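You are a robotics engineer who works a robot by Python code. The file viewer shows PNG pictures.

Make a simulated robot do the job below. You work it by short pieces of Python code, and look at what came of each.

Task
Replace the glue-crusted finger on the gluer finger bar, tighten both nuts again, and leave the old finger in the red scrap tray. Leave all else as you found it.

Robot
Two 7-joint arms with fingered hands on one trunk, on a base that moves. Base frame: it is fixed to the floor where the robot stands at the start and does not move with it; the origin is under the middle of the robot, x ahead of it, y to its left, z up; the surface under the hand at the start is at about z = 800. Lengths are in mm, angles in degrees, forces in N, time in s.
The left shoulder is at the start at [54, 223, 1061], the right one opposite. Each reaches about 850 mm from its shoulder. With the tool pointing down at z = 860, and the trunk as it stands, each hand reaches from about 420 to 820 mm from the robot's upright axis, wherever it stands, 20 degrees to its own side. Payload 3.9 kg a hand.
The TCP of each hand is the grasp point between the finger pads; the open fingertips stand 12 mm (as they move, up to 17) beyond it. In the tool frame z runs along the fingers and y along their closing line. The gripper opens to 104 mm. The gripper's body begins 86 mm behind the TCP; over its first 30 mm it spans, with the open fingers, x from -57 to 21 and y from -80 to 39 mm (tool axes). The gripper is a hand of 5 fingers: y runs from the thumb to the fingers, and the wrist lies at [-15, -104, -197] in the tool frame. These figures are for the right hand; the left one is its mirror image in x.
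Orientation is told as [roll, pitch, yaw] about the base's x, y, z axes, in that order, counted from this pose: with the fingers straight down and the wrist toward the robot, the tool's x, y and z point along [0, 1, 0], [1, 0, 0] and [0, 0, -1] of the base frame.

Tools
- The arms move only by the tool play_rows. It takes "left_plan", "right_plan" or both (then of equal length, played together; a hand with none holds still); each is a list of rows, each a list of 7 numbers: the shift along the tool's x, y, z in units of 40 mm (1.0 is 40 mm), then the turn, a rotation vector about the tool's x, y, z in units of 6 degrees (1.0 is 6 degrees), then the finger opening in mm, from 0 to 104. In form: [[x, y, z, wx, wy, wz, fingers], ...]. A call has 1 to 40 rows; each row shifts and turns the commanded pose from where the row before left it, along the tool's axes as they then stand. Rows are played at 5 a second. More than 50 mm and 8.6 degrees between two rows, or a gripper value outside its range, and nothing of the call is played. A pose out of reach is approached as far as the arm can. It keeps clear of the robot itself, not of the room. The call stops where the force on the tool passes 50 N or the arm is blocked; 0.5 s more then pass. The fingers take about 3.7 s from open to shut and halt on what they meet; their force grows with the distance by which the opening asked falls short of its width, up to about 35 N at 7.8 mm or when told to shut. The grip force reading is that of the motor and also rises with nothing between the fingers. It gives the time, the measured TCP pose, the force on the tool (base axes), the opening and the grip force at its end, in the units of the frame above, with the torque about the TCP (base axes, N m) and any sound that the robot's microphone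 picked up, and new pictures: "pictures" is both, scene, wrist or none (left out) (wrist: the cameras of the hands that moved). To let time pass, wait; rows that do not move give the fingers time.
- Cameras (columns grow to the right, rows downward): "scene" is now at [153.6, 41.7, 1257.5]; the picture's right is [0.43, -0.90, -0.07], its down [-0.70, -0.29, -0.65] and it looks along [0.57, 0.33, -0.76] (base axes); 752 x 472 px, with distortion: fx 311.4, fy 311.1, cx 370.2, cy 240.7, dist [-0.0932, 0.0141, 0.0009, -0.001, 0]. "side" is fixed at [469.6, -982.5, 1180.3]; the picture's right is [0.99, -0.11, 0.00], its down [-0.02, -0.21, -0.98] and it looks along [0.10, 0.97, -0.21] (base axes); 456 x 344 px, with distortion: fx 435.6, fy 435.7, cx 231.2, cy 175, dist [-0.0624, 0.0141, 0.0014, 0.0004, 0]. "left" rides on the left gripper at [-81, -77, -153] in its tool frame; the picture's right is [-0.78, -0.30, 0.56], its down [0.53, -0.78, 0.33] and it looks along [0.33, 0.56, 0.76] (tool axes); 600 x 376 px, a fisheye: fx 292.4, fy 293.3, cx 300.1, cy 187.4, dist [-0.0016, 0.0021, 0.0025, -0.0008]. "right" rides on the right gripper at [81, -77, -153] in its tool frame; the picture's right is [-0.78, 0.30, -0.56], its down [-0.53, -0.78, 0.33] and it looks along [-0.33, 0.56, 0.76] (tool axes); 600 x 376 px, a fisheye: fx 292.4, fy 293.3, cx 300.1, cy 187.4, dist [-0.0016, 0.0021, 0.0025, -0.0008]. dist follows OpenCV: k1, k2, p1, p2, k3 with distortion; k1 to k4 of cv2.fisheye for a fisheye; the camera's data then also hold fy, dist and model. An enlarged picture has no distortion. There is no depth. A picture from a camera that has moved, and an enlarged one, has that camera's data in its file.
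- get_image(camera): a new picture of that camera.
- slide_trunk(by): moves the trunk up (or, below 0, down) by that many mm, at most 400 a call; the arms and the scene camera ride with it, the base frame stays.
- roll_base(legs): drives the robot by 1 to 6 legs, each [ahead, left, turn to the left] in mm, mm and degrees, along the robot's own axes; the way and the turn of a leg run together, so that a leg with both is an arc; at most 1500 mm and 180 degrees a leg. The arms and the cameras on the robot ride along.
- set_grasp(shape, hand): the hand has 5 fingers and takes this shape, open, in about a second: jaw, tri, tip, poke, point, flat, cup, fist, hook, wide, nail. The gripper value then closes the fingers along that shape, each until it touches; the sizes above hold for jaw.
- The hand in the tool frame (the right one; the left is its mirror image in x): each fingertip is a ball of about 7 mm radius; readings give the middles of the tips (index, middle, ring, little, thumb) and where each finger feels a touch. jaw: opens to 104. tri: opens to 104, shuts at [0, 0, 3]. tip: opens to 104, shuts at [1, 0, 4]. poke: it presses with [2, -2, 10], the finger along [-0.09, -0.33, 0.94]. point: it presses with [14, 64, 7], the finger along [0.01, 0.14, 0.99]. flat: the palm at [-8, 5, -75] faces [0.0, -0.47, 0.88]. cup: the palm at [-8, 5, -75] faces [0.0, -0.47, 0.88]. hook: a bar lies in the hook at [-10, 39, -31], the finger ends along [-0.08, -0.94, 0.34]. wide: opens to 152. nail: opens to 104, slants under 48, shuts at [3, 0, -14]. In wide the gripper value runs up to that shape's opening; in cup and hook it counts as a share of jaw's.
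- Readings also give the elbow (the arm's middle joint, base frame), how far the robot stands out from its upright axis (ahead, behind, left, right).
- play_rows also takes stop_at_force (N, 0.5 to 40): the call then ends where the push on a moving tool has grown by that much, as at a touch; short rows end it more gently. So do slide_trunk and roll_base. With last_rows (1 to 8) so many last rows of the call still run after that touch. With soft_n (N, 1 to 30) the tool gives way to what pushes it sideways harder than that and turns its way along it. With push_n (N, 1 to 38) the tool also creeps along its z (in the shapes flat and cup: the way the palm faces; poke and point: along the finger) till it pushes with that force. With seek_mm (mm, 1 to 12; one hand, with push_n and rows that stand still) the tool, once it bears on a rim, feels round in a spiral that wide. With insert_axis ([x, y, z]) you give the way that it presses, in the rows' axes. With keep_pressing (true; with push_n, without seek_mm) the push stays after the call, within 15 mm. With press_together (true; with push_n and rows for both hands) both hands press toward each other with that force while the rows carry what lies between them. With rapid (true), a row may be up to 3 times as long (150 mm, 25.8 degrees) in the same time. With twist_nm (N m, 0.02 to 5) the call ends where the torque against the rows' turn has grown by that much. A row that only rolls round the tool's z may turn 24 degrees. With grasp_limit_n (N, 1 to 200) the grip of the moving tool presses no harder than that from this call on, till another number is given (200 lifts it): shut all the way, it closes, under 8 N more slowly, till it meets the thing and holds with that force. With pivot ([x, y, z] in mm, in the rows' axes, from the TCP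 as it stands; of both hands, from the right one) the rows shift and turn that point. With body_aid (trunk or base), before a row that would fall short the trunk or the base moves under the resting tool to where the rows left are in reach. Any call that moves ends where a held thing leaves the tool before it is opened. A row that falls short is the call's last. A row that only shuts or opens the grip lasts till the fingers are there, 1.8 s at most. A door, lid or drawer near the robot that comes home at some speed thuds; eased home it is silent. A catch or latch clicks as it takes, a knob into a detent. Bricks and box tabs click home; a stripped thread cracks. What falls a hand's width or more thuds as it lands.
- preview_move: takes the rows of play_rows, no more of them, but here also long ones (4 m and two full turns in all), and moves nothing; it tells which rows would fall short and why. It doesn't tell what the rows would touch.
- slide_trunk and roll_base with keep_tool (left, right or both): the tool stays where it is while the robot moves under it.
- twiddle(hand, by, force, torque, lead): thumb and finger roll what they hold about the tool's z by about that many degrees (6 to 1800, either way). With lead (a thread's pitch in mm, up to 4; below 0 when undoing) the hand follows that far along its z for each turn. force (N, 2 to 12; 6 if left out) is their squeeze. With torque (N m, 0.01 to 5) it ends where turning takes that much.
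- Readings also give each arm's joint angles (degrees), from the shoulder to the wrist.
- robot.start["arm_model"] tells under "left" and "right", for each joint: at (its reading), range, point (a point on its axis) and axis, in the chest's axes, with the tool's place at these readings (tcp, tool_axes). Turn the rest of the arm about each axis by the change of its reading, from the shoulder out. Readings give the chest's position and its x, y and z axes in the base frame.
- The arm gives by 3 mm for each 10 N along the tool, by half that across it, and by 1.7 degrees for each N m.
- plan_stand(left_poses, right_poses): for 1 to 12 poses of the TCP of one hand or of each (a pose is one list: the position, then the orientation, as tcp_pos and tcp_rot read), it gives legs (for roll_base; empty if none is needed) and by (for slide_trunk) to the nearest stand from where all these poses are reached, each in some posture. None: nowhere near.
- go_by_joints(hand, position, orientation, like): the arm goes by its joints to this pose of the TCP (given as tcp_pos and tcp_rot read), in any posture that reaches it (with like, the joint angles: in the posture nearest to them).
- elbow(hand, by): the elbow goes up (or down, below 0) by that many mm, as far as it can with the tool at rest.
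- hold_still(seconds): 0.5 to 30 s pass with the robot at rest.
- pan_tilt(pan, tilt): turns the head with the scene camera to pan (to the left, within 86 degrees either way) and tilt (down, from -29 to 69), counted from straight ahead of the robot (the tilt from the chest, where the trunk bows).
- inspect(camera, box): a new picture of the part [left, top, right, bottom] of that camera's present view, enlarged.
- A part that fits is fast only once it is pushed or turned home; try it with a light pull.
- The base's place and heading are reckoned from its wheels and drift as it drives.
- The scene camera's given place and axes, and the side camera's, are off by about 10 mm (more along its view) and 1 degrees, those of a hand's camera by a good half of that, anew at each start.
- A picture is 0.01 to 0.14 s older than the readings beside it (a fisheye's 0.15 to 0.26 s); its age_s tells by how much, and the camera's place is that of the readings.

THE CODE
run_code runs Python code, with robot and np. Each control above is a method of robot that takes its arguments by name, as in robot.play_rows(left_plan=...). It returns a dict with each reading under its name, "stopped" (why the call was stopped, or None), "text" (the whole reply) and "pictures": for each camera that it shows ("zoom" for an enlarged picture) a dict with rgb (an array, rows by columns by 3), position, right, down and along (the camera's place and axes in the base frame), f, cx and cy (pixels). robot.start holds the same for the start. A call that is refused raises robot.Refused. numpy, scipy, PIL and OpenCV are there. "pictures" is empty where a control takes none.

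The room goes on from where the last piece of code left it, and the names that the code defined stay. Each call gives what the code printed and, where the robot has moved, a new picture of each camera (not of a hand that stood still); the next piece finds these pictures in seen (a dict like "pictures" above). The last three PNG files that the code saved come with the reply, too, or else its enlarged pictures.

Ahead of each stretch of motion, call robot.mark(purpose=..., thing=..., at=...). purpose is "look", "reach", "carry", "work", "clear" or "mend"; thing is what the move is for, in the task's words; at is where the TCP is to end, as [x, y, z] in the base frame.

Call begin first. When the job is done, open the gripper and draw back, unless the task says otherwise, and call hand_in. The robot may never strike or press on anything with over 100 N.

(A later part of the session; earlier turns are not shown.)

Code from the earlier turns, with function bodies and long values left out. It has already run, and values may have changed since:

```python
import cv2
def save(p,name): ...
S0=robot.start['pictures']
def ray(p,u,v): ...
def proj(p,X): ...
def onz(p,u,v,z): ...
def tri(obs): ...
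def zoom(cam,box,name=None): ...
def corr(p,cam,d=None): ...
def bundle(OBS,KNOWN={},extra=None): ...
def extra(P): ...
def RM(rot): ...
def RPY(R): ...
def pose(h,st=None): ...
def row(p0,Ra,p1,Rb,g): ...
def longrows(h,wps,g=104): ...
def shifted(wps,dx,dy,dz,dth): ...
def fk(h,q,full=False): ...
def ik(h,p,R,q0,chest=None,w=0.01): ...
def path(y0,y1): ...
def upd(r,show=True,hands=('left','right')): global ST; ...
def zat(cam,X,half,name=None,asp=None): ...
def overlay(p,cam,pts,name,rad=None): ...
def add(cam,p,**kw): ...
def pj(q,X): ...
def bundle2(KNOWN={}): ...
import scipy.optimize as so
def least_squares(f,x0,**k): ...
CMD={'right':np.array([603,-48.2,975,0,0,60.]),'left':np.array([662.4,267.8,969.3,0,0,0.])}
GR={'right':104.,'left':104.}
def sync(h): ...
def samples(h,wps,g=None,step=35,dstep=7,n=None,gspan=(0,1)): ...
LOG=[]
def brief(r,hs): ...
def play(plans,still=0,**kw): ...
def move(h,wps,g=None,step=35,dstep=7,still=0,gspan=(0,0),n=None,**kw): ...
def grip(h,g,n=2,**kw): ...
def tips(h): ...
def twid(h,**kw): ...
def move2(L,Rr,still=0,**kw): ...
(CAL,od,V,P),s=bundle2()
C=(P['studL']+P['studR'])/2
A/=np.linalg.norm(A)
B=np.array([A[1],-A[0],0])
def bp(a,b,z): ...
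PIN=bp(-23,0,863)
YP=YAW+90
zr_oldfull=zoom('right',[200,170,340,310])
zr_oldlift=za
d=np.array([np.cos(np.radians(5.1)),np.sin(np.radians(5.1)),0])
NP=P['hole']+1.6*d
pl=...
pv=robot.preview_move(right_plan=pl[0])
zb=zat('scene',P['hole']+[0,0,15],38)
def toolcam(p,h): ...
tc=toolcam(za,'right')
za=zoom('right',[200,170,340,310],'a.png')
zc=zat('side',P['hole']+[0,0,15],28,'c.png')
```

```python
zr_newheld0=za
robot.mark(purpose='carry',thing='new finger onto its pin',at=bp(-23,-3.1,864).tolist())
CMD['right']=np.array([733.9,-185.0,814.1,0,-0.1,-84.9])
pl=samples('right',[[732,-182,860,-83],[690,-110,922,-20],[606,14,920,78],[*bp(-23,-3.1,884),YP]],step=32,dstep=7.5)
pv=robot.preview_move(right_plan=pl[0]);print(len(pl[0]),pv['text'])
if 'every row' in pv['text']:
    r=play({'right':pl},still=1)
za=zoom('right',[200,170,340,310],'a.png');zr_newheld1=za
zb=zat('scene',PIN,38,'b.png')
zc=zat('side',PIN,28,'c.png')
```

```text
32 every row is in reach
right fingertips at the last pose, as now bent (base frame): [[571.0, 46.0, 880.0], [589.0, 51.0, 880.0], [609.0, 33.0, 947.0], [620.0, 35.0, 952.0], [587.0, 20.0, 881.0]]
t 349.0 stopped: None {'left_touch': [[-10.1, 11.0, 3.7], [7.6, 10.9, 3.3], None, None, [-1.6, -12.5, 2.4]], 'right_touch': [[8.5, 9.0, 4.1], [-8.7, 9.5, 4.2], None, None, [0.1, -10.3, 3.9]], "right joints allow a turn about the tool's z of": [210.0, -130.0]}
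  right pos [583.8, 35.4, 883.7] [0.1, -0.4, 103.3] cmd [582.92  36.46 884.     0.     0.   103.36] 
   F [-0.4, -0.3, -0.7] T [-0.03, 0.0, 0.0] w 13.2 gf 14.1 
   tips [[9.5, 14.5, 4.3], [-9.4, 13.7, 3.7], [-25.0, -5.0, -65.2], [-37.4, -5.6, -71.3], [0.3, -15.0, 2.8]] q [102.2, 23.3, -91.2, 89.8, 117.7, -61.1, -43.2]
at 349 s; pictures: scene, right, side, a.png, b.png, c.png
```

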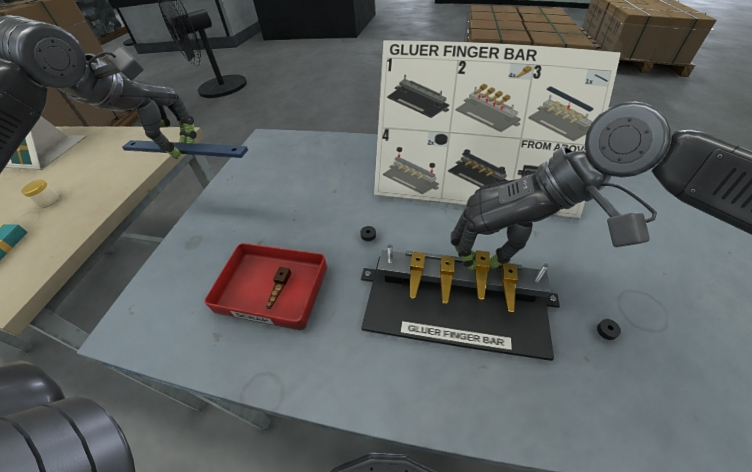

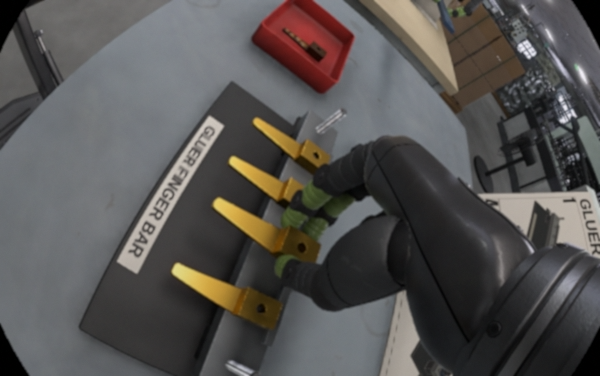

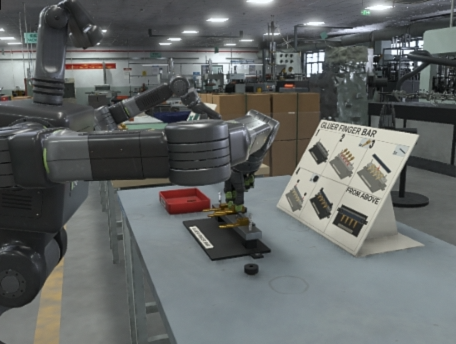

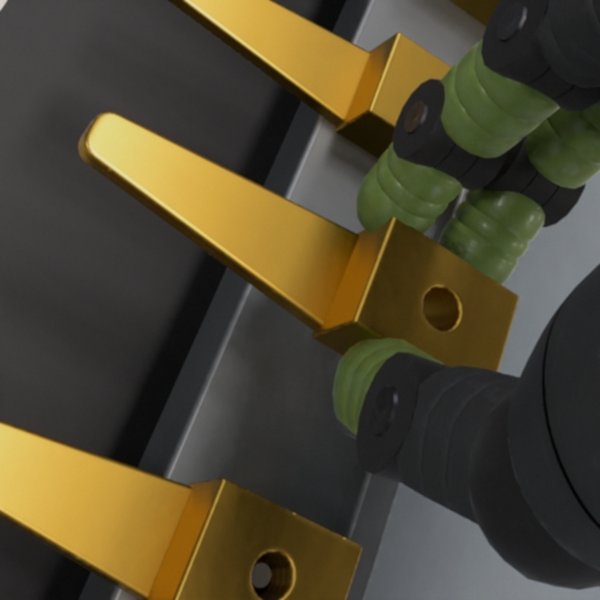

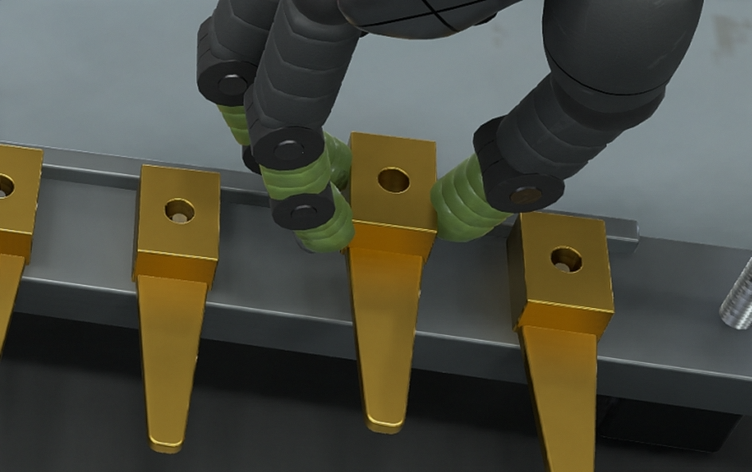

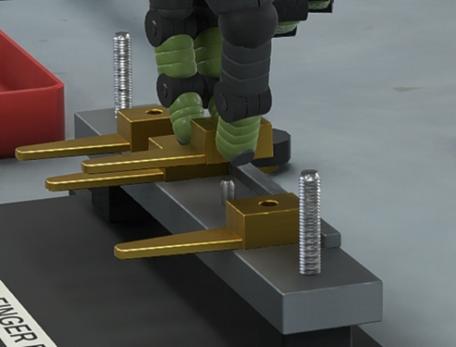

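```python
def anch(p,cam,pairs):
    q=corr(p,cam)
    def f(d):
        w=dict(q);w['position']=q['position']+d
        return np.r_[np.concatenate([pj(w,np.array(X))-uv for X,uv in pairs]),d/1.0]
    d=so.least_squares(f,np.zeros(3)).x;q['position']=q['position']+d;return q
def ab(X): return np.array([(X-C)@A,(X-C)@B,X[2]])
(CAL,od,V,P),s=bundle2();print(CAL,s.cost)
for n in('studL','studR','pin2','pin3','pin4','tip2','tip4'): print(n,P[n],ab(P[n]))
qs=anch(zb,'scene',[(P['pin2'],(179.5,210.5)),(P['pin4'],(566,259.5))])
qr=anch(za,'right',[(P['pin4'],(273,576))])
qd=anch(zc,'side',[(P['studR'],(310,171)),(P['studL'],(121.5,34)),(P['pin4'],(268,202.5))])
X,e=tri([(qs,393.5,180),(qr,442,308)]);print('hole',ab(X),e)
X2,e=tri([(qs,384.5,423),(qr,93,130),(qd,84,164)]);print('tip',ab(X2),e)
print('corners',[ab(onz(qs,*uv,X[2])) for uv in((351,133),(436,142),(436,231),(351,220))])
print('pintop',ab(onz(qd,228,182,860)),pj(qd,bp(-23,0,860)))
```

```text
{'scene': array([ 3.26,  0.51, 14.07,  0.03, -0.05, -0.11]), 'side': array([-1.57,  2.37, -3.17,  0.01, -0.19,  0.65]), 'left': array([-0.66, -5.98,  0.05,  0.08,  0.06,  0.23]), 'right': array([ 0.02, -0.86,  1.84,  0.2 ,  0.29, -0.45])} 47.31607359717026
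studL [554.68 168.56 888.47] [112.06  -0.05 888.47]
studR [606.49 -49.33 888.5 ] [-111.91    0.01  888.5 ]
pin2 [576.29  81.77 861.81] [ 22.62   0.92 861.81]
pin3 [587.07  36.19 861.6 ] [-24.22   0.88 861.6 ]
pin4 [598.65  -8.14 861.58] [-70.02   1.9  861.58]
tip2 [515.42  67.65 852.89] [ 22.95 -61.56 852.89]
tip4 [536.78 -21.94 852.73] [-69.15 -61.48 852.73]
hole [-25.44   4.32 881.3 ] [0.4, 0.4]
tip [-24.77 -58.63 872.1 ] [0.5, 1.1, 0.9]
corners [array([-15.7 ,  17.08, 881.3 ]), array([-35.81,  17.47, 881.3 ]), array([-34.92,  -9.97, 881.3 ]), array([-15.57,  -9.95, 881.3 ])]
pintop [-29.77  -1.29 860.  ] [225.22 177.06]
at 349 s; pictures: none, as the robot has not moved
```

```python
save(zr_oldfull,'a.png')
tc=toolcam(za,'right')
print('new hole',onz(tc,442,308,0.9),'tip',onz(tc,93,130,10.9),'pin4',onz(tc,273,576,20.7),'f4 corners',onz(tc,224,480,20.7),onz(tc,362,546,20.7),'f2 corner',onz(tc,399,34,20.7))
print('old lifted: hole',onz(tc,434,303,0.9),'f4 corners',onz(tc,210,495,28.2),onz(tc,346,561,28.2),'f2 corner',onz(tc,389,52,28.2))
q=corr(zb,'scene')
h2,h4,hn=onz(q,179.5,210.5,863),onz(q,566,259.5,863),onz(q,393.5,180,882.8);print('scene',ab(h2),ab(h4),ab(hn),ab(hn)-(ab(h2)+ab(h4))/2)
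t2,tn=onz(q,166,443,853),onz(q,384.5,423,872.8);print(ab(t2),ab(tn))
zs2=zat('side',PIN+[0,0,5],14);save(cv2.resize(zs2['rgb'],None,fx=2,fy=2,interpolation=cv2.INTER_CUBIC),'b.png')
```

```text
new hole [-3.85 -0.35  0.9 ] tip [57.58 -0.64 10.9 ] pin4 [ -1.45 -44.25  20.7 ] f4 corners [ 12.13 -34.92  20.7 ] [-14.63 -34.39  20.7 ] f2 corner [13.96 55.17 20.7 ]
old lifted: hole [-2.15 -0.33  0.9 ] f4 corners [ 10.39 -36.18  28.2 ] [-16.77 -35.93  28.2 ] f2 corner [11.56 55.58 28.2 ]
scene [ 23.12   0.26 863.  ] [-69.23   0.65 863.  ] [-24.85   2.68 882.8 ] [-1.8   2.22 19.8 ]
[ 21.8  -61.19 853.  ] [-23.81 -59.26 872.8 ]
at 349 s; pictures: a.png, b.png
```

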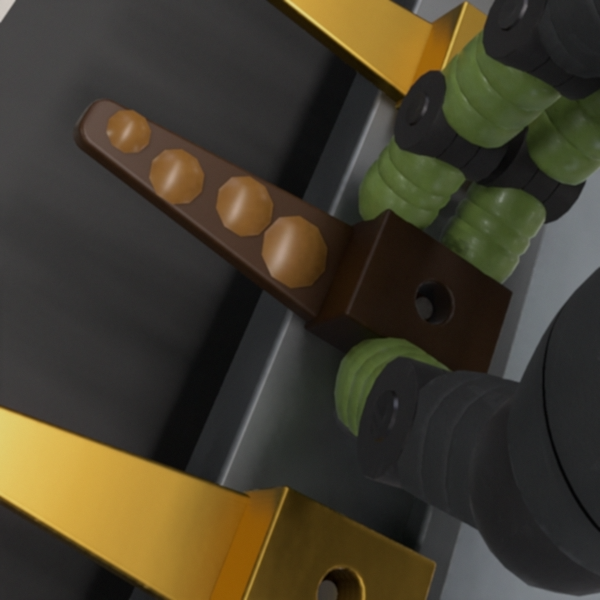

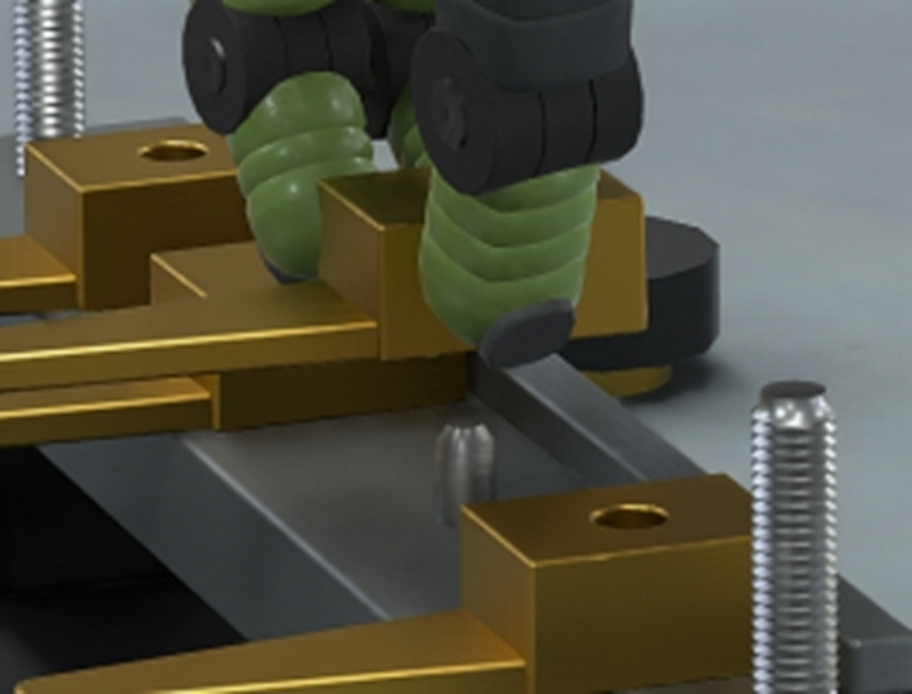

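```python
c=CMD['right'].copy();T=c[:3]+1.8*A-2.5*B
r=move('right',[[T[0],T[1],877,0,0.2,c[5]+0.7]],step=2.5,still=1)
za=zoom('right',[200,170,340,330],'a.png')
zb=zat('scene',PIN,38,'b.png')
zs2=zat('side',PIN+[0,0,5],14);save(cv2.resize(zs2['rgb'],None,fx=2,fy=2,interpolation=cv2.INTER_CUBIC),'c.png')
```

```text
t 350.3 stopped: None {'left_touch': [[-9.6, 10.8, 4.5], [8.3, 11.4, 2.9], None, None, [-1.4, -13.0, 2.6]], 'right_touch': [[9.2, 9.9, 3.5], [-8.4, 8.8, 3.5], None, None, [-0.4, -10.0, 3.8]], "right joints allow a turn about the tool's z of": [210.0, -130.0]}
  right pos [579.2, 36.3, 876.7] [0.3, -0.2, 104.1] cmd [580.07  37.63 877.     0.     0.2  104.06] 
   F [-0.2, 0.2, -1.3] T [0.03, -0.02, 0.0] w 13.2 gf 14.1 
   tips [[9.5, 14.5, 4.3], [-9.4, 13.7, 3.7], [-25.0, -5.0, -65.2], [-37.4, -5.6, -71.3], [0.5, -16.6, 3.1]] q [102.5, 23.2, -92.6, 90.3, 118.4, -60.1, -44.1]
at 350 s; pictures: scene, right, side, a.png, b.png, c.png
```

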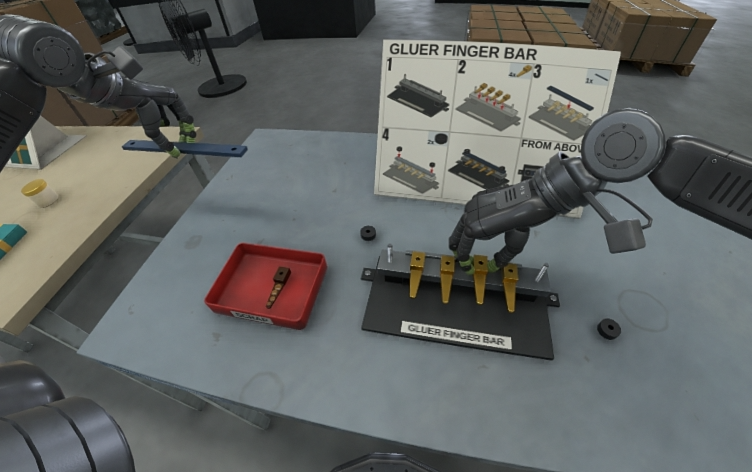

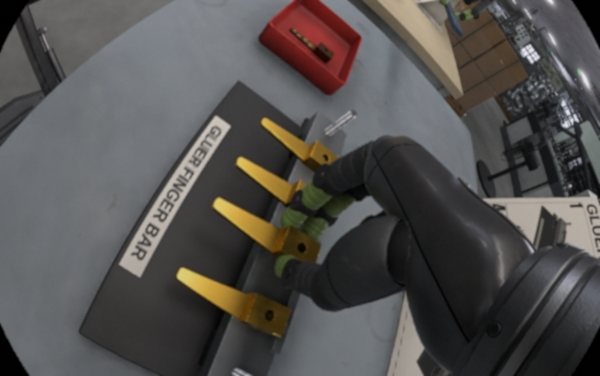

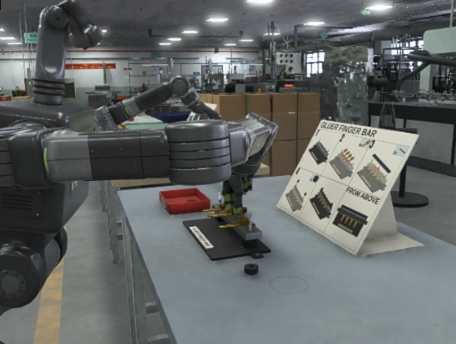

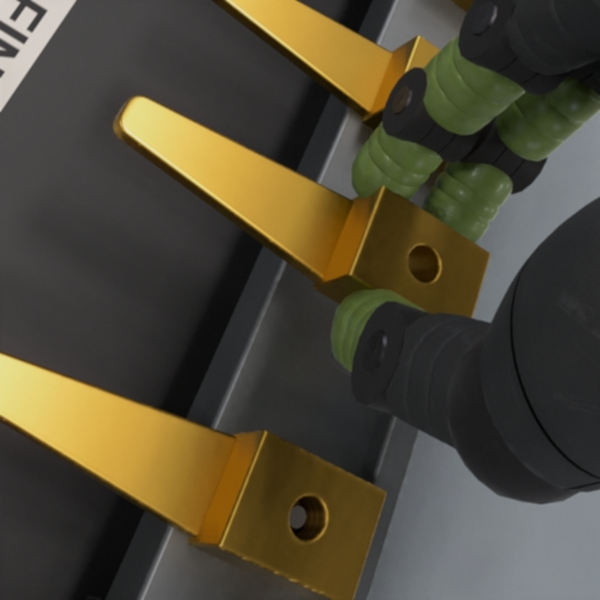

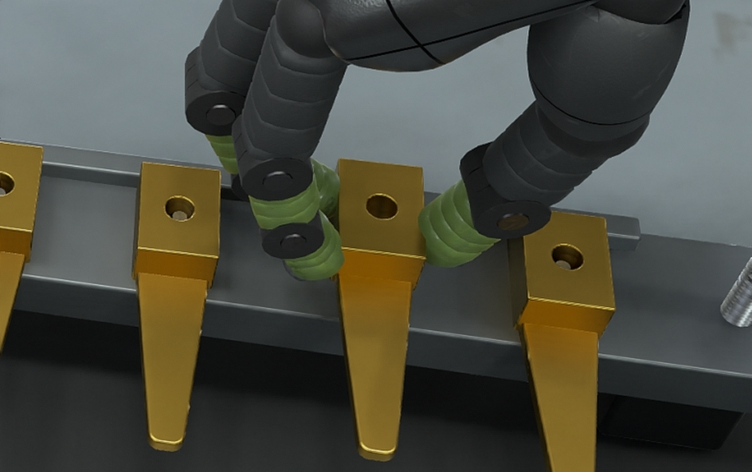

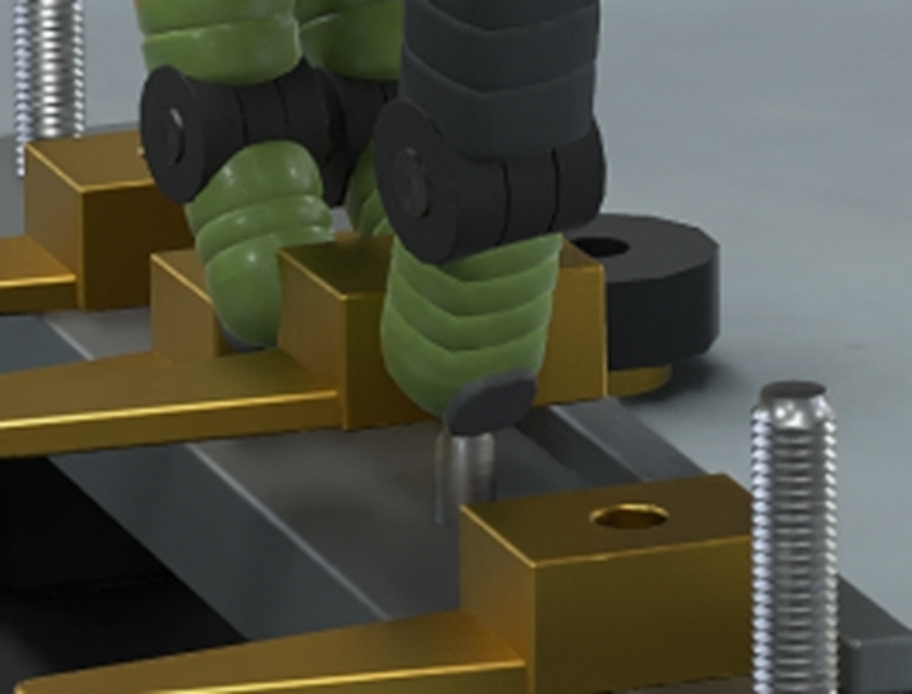

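```python
tc=toolcam(za,'right')
print('new hole',onz(tc,424.5,263.5,0.9),'pin4',onz(tc,309,518,13.7))
q=corr(zb,'scene')
h2,h4,hn=onz(q,180,208,863),onz(q,567,257.5,863),onz(q,382,206,875.8);print('scene',ab(h2),ab(h4),ab(hn),ab(hn)-(ab(h2)+ab(h4))/2, ab(onz(q,377,450,865.8)))
q=corr(zs2,'side')
def onA(q,u,v,a):
    o,d=ray(q,u,v);t=(a-(o-C)@A)/(d@A);return ab(o+t*d)
print('pin',onA(q,465/2,425/2,-23),'held',onA(q,442/2,257/2,-23),'h4',onA(q,629/2,516/2,-69),'h1',onA(q,173/2,150/2,69),'studR',onA(q,793/2,389/2,-112))
```

```text
new hole [-3.83 -0.38  0.9 ] pin4 [ -5.07 -47.11  13.7 ]
scene [ 23.1    0.19 863.  ] [-69.19   0.4  863.  ] [-23.36  -1.07 875.8 ] [-0.31 -1.37 12.8 ] [-23.37 -62.93 865.8 ]
pin [-23.     0.1  859.27] held [-23.    -2.17 877.01] h4 [-69.     0.08 863.42] h1 [ 69.     0.25 863.68] studR [-112.     -0.1   888.42]
at 350 s; pictures: none, as the robot has not moved
```

```python
c=CMD['right'].copy();T=c[:3]+1.6*B
r=move('right',[[T[0],T[1],874.5,*c[3:]],[T[0],T[1],862.5,*c[3:]]],step=1.3,stop_at_force=3)
za=zoom('right',[200,170,340,330],'a.png')
zb=zat('scene',PIN,38,'b.png')
zs2=zat('side',PIN+[0,0,5],14);save(cv2.resize(zs2['rgb'],None,fx=2,fy=2,interpolation=cv2.INTER_CUBIC),'c.png')
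```

```text
t 353.4 stopped: None {'left_touch': [[-7.9, 11.3, 4.2], [8.0, 11.2, 2.8], None, None, [-1.0, -13.5, 2.4]], 'right_touch': [[8.6, 8.9, 3.6], [-8.8, 9.7, 4.2], None, None, [0.0, -11.4, 3.0]], "right joints allow a turn about the tool's z of": [200.0, -130.0]}
  right pos [582.8, 37.0, 862.2] [0.2, -0.1, 104.2] cmd [581.63  38.   862.5    0.     0.2  104.06] 
   F [-0.6, 0.5, 0.8] T [-0.01, -0.01, 0.04] w 13.2 gf 14.1 
   tips [[9.5, 14.5, 4.3], [-9.4, 13.7, 3.7], [-24.9, -4.1, -64.6], [-37.4, -5.6, -71.3], [0.5, -16.6, 3.1]] q [100.9, 22.9, -93.0, 89.7, 117.4, -59.4, -44.9]
at 353 s; pictures: scene, right, side, a.png, b.png, c.png
```

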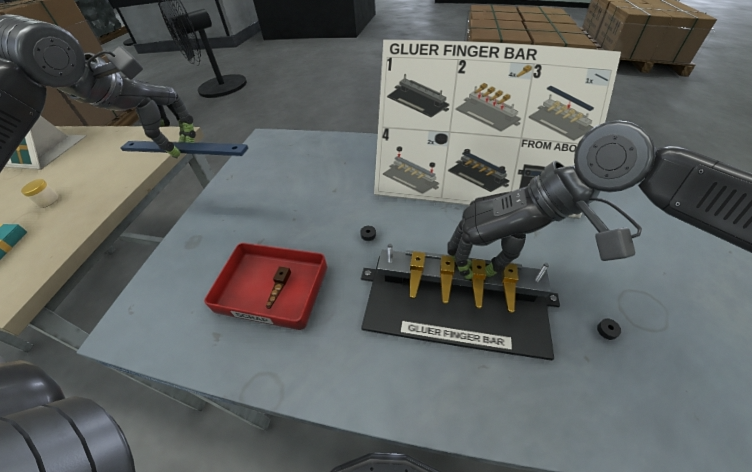

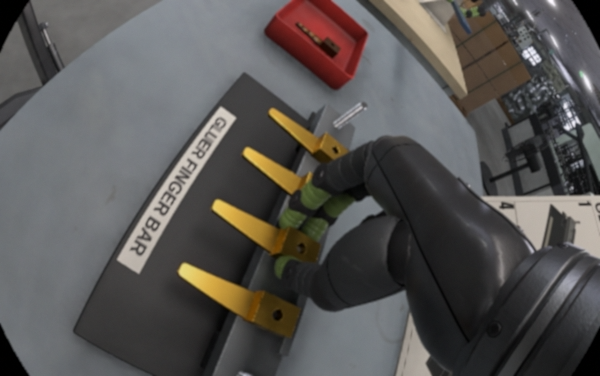

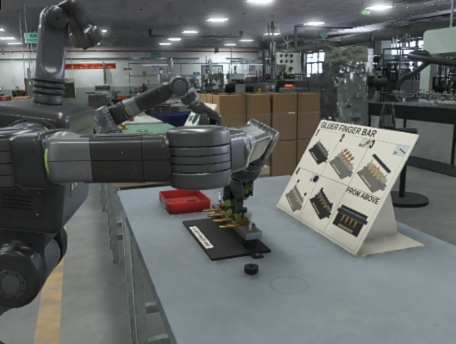

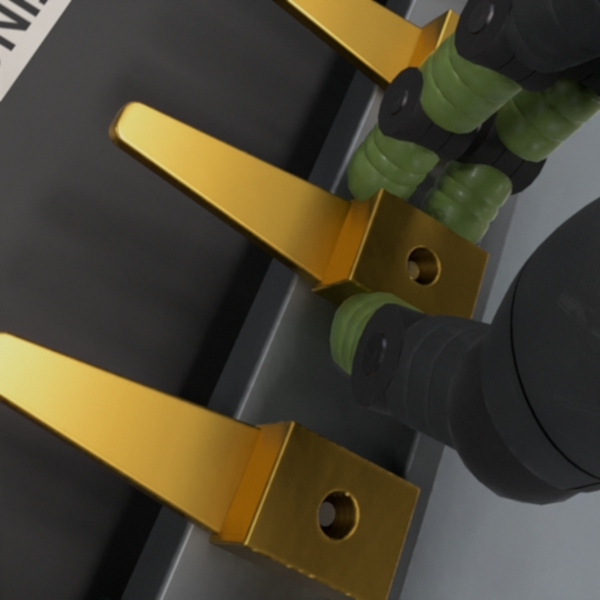

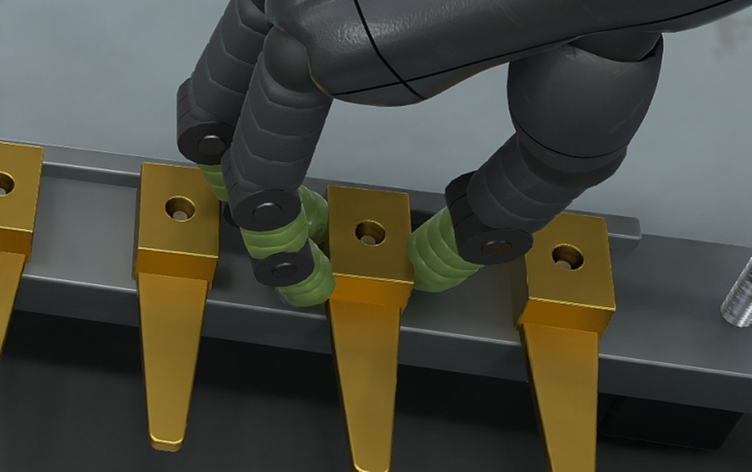

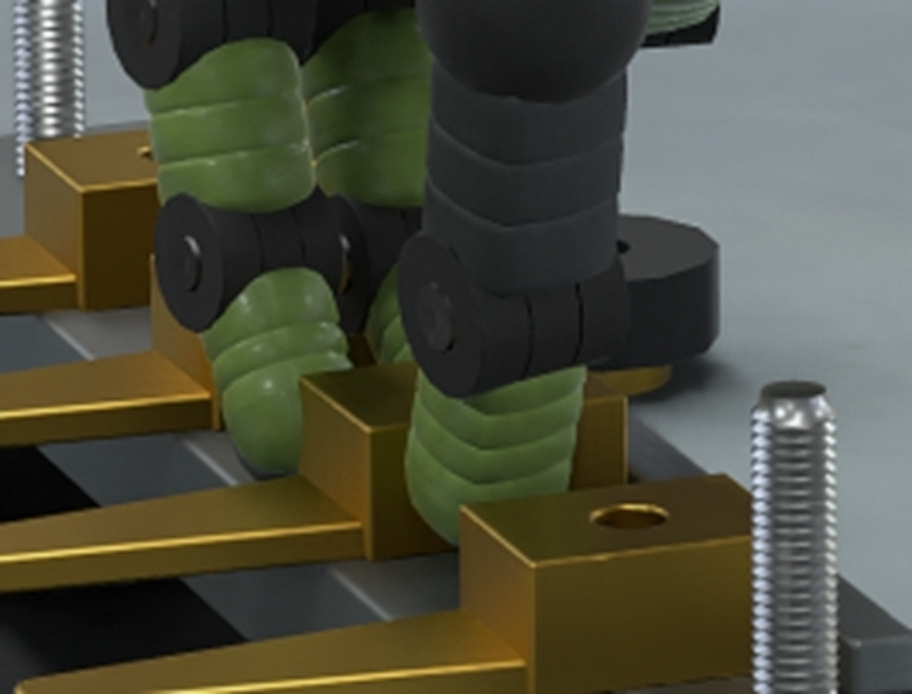

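```python
robot.mark(purpose='clear',thing='new finger',at=[583,37,895])
r=grip('right',22,1)
c=CMD['right'].copy()
tch=r.get('right_touch') or [None]*5
if not (tch[4] and (tch[0] or (tch[1] and tch[1][1]<20))):
    r=move('right',[[c[0],c[1],893,*c[3:]]],step=6,g=28,gspan=(0.35,0.6),stop_at_force=5)
zb=zat('scene',PIN,38,'b.png')
zs2=zat('side',PIN+[0,0,5],28,'c.png')
```

```text
t 354.7 stopped: None {'left_mean force': [0.03, 0.12, -1.18], 'left_touch': [[-9.2, 11.3, 3.3], [10.4, 10.6, 3.4], None, None, [0.3, -12.8, 2.8]], 'right_mean force': [0.07, -1.07, 0.38], 'right_touch': [None, [-8.8, 36.6, -0.3], None, None, None], "right joints allow a turn about the tool's z of": [200.0, -130.0]}
  right pos [583.0, 36.9, 864.1] [0.2, -0.2, 104.1] cmd [581.63  38.   862.5    0.     0.2  104.06] 
   F [-0.1, -2.1, 2.8] T [0.08, 0.01, -0.01] w 21.0 gf 0.1 
   tips [[9.1, 17.7, 4.1], [-9.4, 16.3, 4.5], [-24.9, -4.1, -64.6], [-37.4, -5.6, -71.3], [-0.2, -20.0, 2.5]] q [100.9, 22.9, -92.9, 89.7, 117.5, -59.4, -45.0]
t 356.6 stopped: None {'left_touch': [[-8.1, 11.1, 3.4], [8.9, 10.8, 4.7], None, None, [0.3, -13.5, 3.5]], "right joints allow a turn about the tool's z of": [210.0, -130.0]}
  right pos [581.5, 36.4, 893.6] [0.2, -0.1, 104.1] cmd [581.63  38.   893.     0.     0.2  104.06] 
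   F [-0.1, 0.4, -0.5] T [0.01, -0.02, -0.02] w 27.1 gf 0.0 
   tips [[8.5, 20.6, 4.6], [-9.2, 21.2, 4.1], [-24.9, -7.3, -55.9], [-37.2, -8.3, -62.2], [0.0, -22.2, 2.7]] q [103.2, 23.0, -90.7, 89.6, 118.8, -62.3, -43.5]
at 357 s; pictures: scene, right, side, b.png, c.png
```

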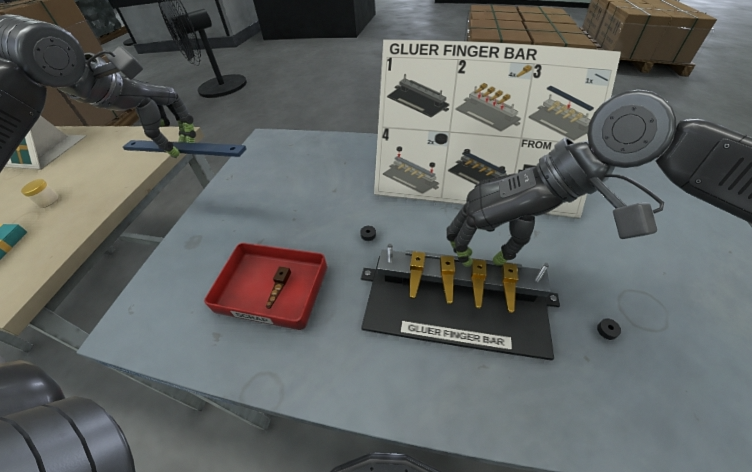

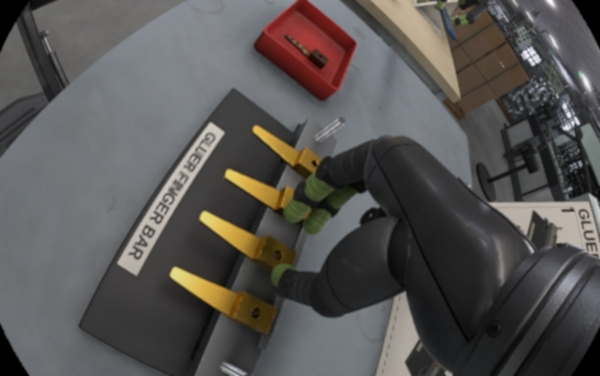

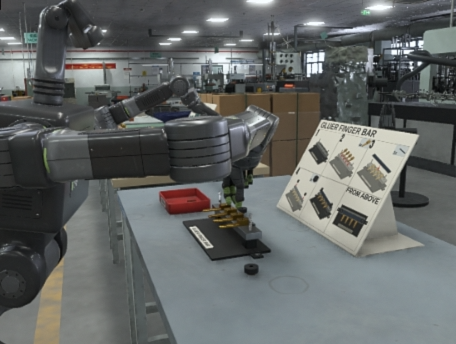

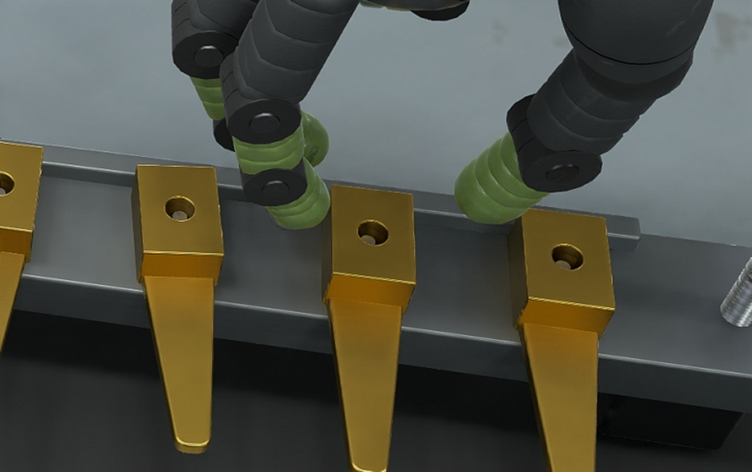

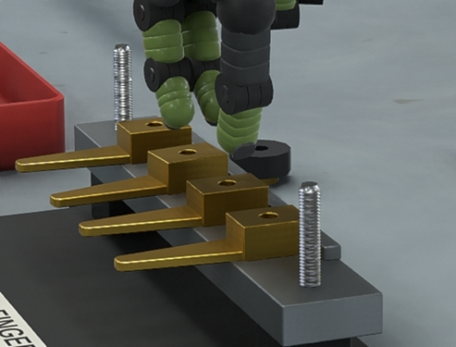

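```python
q=corr(zb,'scene')
print('h2',ab(onz(q,180,208,863)),'tip2',ab(onz(q,191,446,853)),'edge',ab(onz(q,211,425,853)),'was',ab(onz(q,185,423,853)),'h3',ab(onz(q,373.5,232.5,863)),'blade3 left',ab(onz(q,348,445,853)))
robot.mark(purpose='mend',thing='neighbouring finger (turn it straight again)',at=bp(10,-53,854.5).tolist())
r=upd(robot.set_grasp(shape='poke',hand='right'),False);brief(r,['right']);GR['right']=104
zb=zat('scene',bp(10,-30,865),45);overlay(zb,'scene',tips('right'),'b.png',7)
```

```text
h2 [ 23.01   0.1  863.  ] tip2 [ 16.02 -61.73 853.  ] edge [ 11.7  -55.27 853.  ] was [ 17.71 -55.79 853.  ] h3 [-23.99   0.28 863.  ] blade3 left [-19.56 -55.11 853.  ]
t 358.2 stopped: None {'left_touch': [[-8.5, 11.9, 3.2], [8.1, 10.8, 3.9], None, None, [-0.4, -13.6, 3.1]]}
  right pos [581.4, 36.3, 893.4] [0.2, -0.1, 104.1] cmd [581.63  38.   893.     0.     0.2  104.06] 
   F [0.4, -0.4, -0.4] T [0.01, 0.0, -0.04] w 0.0 gf 0.0 
   tips [[0.3, 5.4, 4.1], [-8.8, -4.3, -41.9], [-25.1, -8.2, -52.3], [-38.0, -6.9, -56.1], [12.2, 0.1, -39.6]] q [103.2, 23.0, -90.7, 89.6, 118.8, -62.3, -43.5]
at 358 s; pictures: scene, right, side, b.png
```

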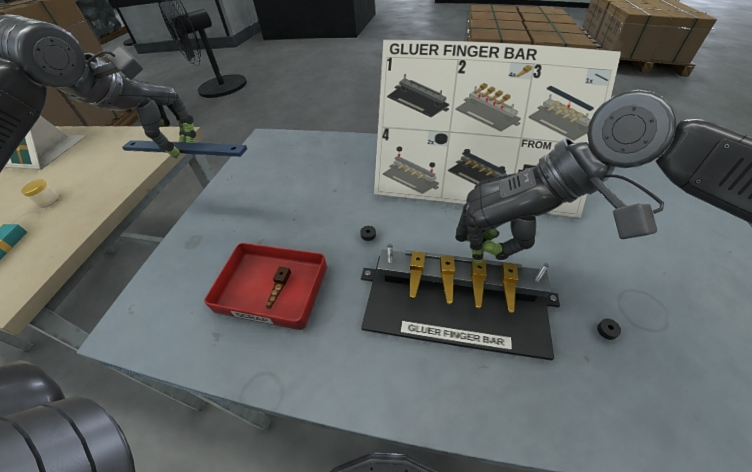

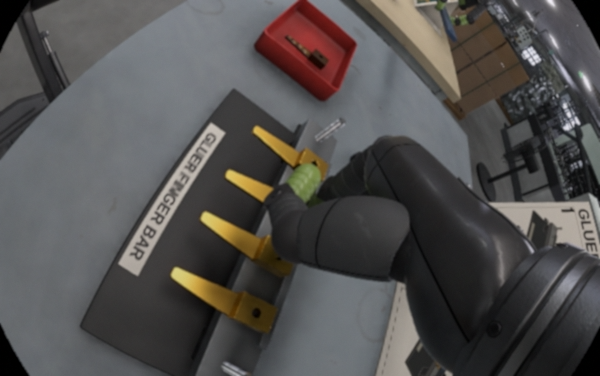

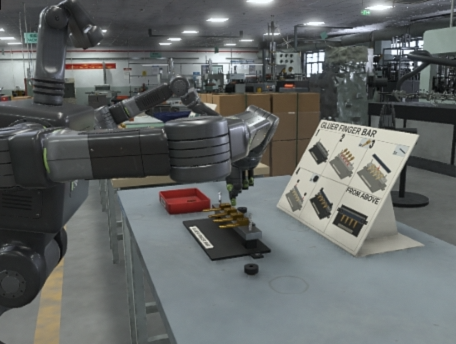

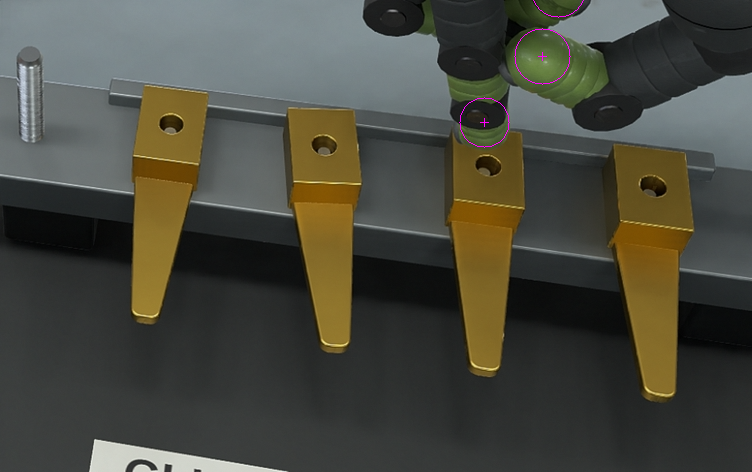

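```python
CMD['right']=np.array([581.6,36.6,893.4,0.2,-0.1,104.1]);GR['right']=0
r=move('right',[[*bp(-10,-48,882),YP],[*bp(-9.4,-53,855),YP]],step=14,g=0)
r=move('right',[[*bp(2.5,-53,855),YP]],step=2,stop_at_force=3)
zb=zat('scene',bp(10,-30,865),45,'a.png')
```

```text
t 360.1 stopped: None {'left_touch': [[-9.1, 11.0, 3.2], [7.9, 11.5, 3.2], None, None, [0.3, -12.9, 2.9]], "right joints allow a turn about the tool's z of": [180.0, -150.0]}
  right pos [531.5, 39.3, 856.2] [-0.2, -0.2, 103.2] cmd [531.23  38.16 855.     0.     0.   103.36] 
   F [0.6, -0.2, -1.0] T [-0.01, 0.0, 0.0] w 0.0 gf 0.1 
   tips [[3.3, 1.1, 3.5], [-8.9, -3.8, -46.5], [-25.4, -6.8, -54.4], [-36.9, -8.9, -60.8], [6.0, -3.0, -41.6]] q [102.8, 26.1, -96.3, 102.4, 112.8, -52.4, -35.0]
t 362.0 stopped: None {'left_touch': [[-9.4, 11.0, 3.6], [8.7, 10.7, 4.0], None, None, [0.6, -13.0, 3.4]], "right joints allow a turn about the tool's z of": [180.0, -150.0]}
  right pos [529.7, 51.0, 854.6] [-0.2, -0.3, 103.2] cmd [528.48  49.74 855.     0.     0.   103.36] 
   F [0.2, -0.3, 0.1] T [0.03, 0.0, -0.01] w 0.0 gf 0.0 
   tips [[3.3, 1.1, 3.5], [-8.9, -3.8, -46.5], [-25.4, -6.8, -54.4], [-36.9, -8.9, -60.8], [6.0, -3.0, -41.6]] q [102.8, 24.3, -96.3, 102.0, 112.0, -51.8, -33.4]
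at 362 s; pictures: scene, right, side, a.png
```

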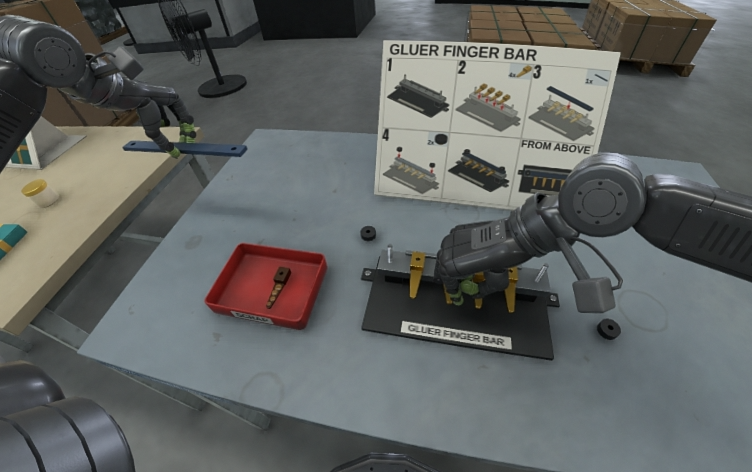

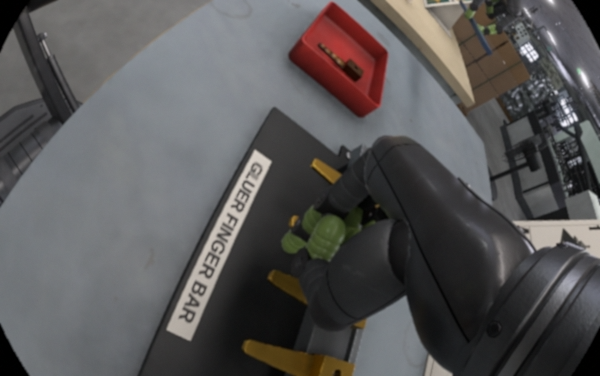

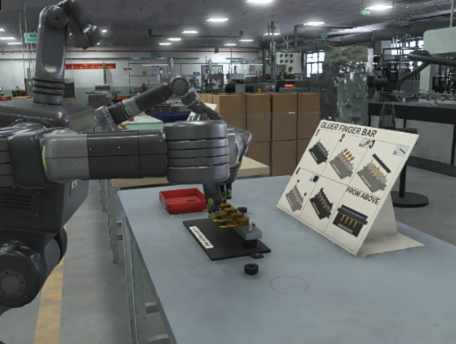

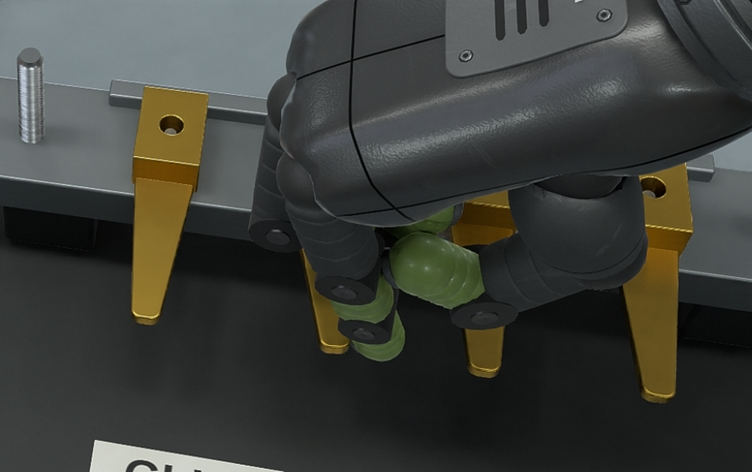

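```python
r=move('right',[[*bp(8.3,-52,855),YP]],step=1.5,stop_at_force=3)
zb=zat('scene',bp(10,-30,865),45);overlay(zb,'scene',[bp(a,-61.5,853) for a in (69,23,-23,-69)],'a.png')
```

```text
t 363.4 stopped: None {'left_touch': [[-8.4, 10.8, 4.6], [8.4, 9.3, 3.3], None, None, [-0.2, -12.6, 2.8]], "right joints allow a turn about the tool's z of": [180.0, -150.0]}
  right pos [529.5, 56.6, 854.8] [-0.2, -0.3, 103.2] cmd [528.11  55.61 855.     0.     0.   103.36] 
   F [0.0, -0.4, -0.4] T [-0.02, 0.02, 0.02] w 0.0 gf 0.1 
   tips [[3.3, 1.1, 3.5], [-8.9, -3.8, -46.5], [-25.4, -6.8, -54.4], [-36.9, -8.9, -60.8], [6.0, -3.0, -41.6]] q [102.7, 23.3, -96.3, 101.4, 111.7, -51.7, -33.0]
at 363 s; pictures: scene, right, side, a.png
```

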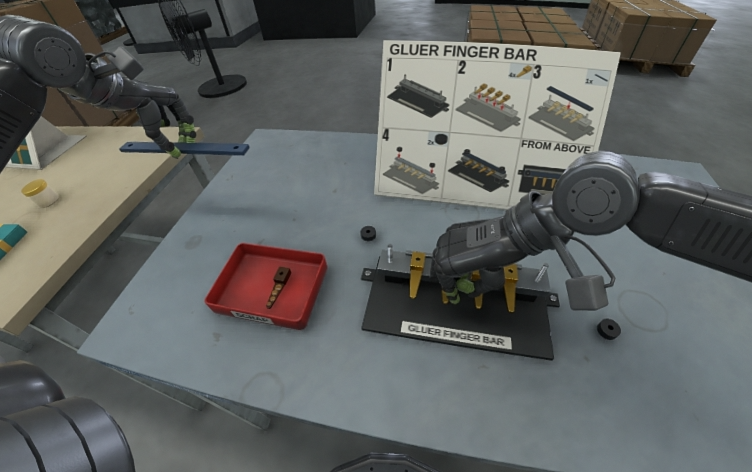

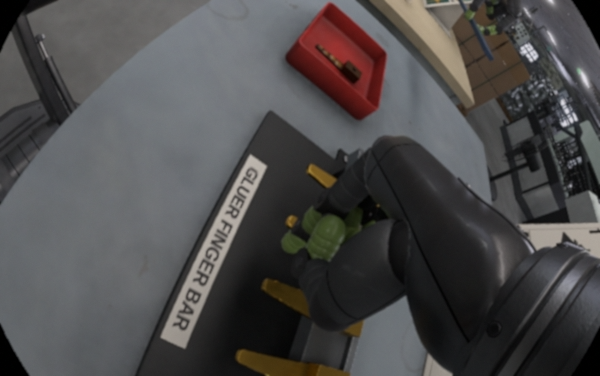

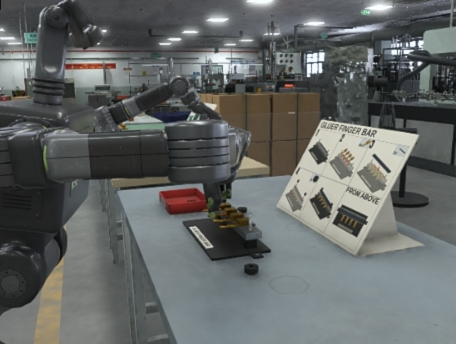

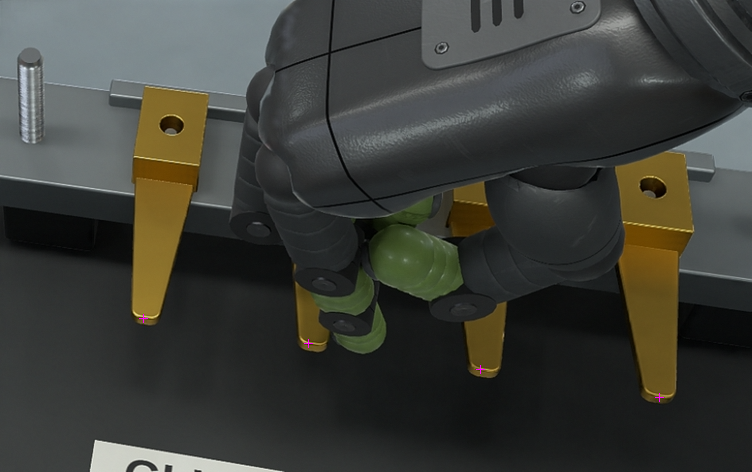

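```python
robot.mark(purpose='clear',thing='neighbouring finger',at=bp(-4,-54,895).tolist())
r=move('right',[[*bp(3,-53,858),YP],[*bp(-4,-54,895),YP]],step=14)
zb=zat('scene',bp(10,-30,865),45,'c.png')
robot.mark(purpose='carry',thing='clamp strip back onto the studs',at=bp(0,0,870).tolist())
CMD['left']=np.r_[np.mean([l['left_tcp_pos'] for l in LOG[-8:]],0),np.mean([l['left_tcp_rot'] for l in LOG[-8:]],0)];print(CMD['left'])
r=move2(dict(wps=[[572,150,935,-0.4,0,13.5],[*bp(0,0,906),-0.4,0,13.5]],step=30),dict(wps=[[555,-70,920,102],[590,-170,915,100]]),still=1)
zl_stripR3=zoom('left',[410,105,500,195],'a.png')
zb=zat('scene',bp(0,0,885),75,'b.png')
```

```text
t 364.8 stopped: None {'left_touch': [[-9.3, 11.4, 4.4], [8.7, 11.0, 2.5], None, None, [-0.1, -13.5, 3.1]], "right joints allow a turn about the tool's z of": [190.0, -150.0]}
  right pos [530.4, 43.3, 894.2] [-0.2, -0.3, 103.2] cmd [529.01  43.18 895.     0.     0.   103.36] 
   F [0.2, 0.0, -1.3] T [-0.01, -0.02, 0.01] w 0.0 gf 0.1 
   tips [[3.3, 1.1, 3.5], [-8.9, -3.8, -46.5], [-25.4, -6.8, -54.4], [-36.9, -8.9, -60.8], [6.0, -3.0, -41.6]] q [105.4, 25.6, -92.6, 102.1, 114.9, -56.2, -32.9]
[558.54 569.84 977.7   -0.4    0.15  13.5 ]
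t 369.8 stopped: None {'left_touch': [[-9.4, 10.9, 4.1], [9.9, 10.9, 4.1], None, None, [0.1, -12.5, 3.3]], "left joints allow a turn about the tool's z of": [250.0, -110.0], "right joints allow a turn about the tool's z of": [230.0, -130.0]}
  left pos [579.3, 59.8, 906.3] [-0.3, 0.1, 13.6] cmd [580.62  59.55 906.    -0.4    0.    13.5 ] 
   F [0.9, 0.4, -1.1] T [0.04, -0.01, 0.0] w 16.6 gf 22.4 
   tips [[-8.8, 14.8, 3.7], [9.9, 15.7, 3.9], [26.0, -4.2, -65.0], [36.6, -5.5, -69.6], [0.6, -17.7, 3.4]] q [119.8, 25.9, -103.4, 121.0, 68.7, -88.2, 109.6]
  right pos [590.3, -169.5, 913.4] [-0.1, 0.0, 100.1] cmd [ 590. -170.  915.    0.    0.  100.] 
   F [1.0, -0.9, -0.7] T [-0.02, -0.02, -0.01] w 0.0 gf 0.0 
   tips [[3.3, 1.1, 3.5], [-8.9, -3.8, -46.5], [-25.4, -6.8, -54.4], [-36.9, -8.9, -60.8], [6.0, -3.0, -41.6]] q [104.2, 51.4, -88.4, 95.9, 124.8, -74.5, -58.2]
at 370 s; pictures: scene, right, left, side, c.png, a.png, b.png
```

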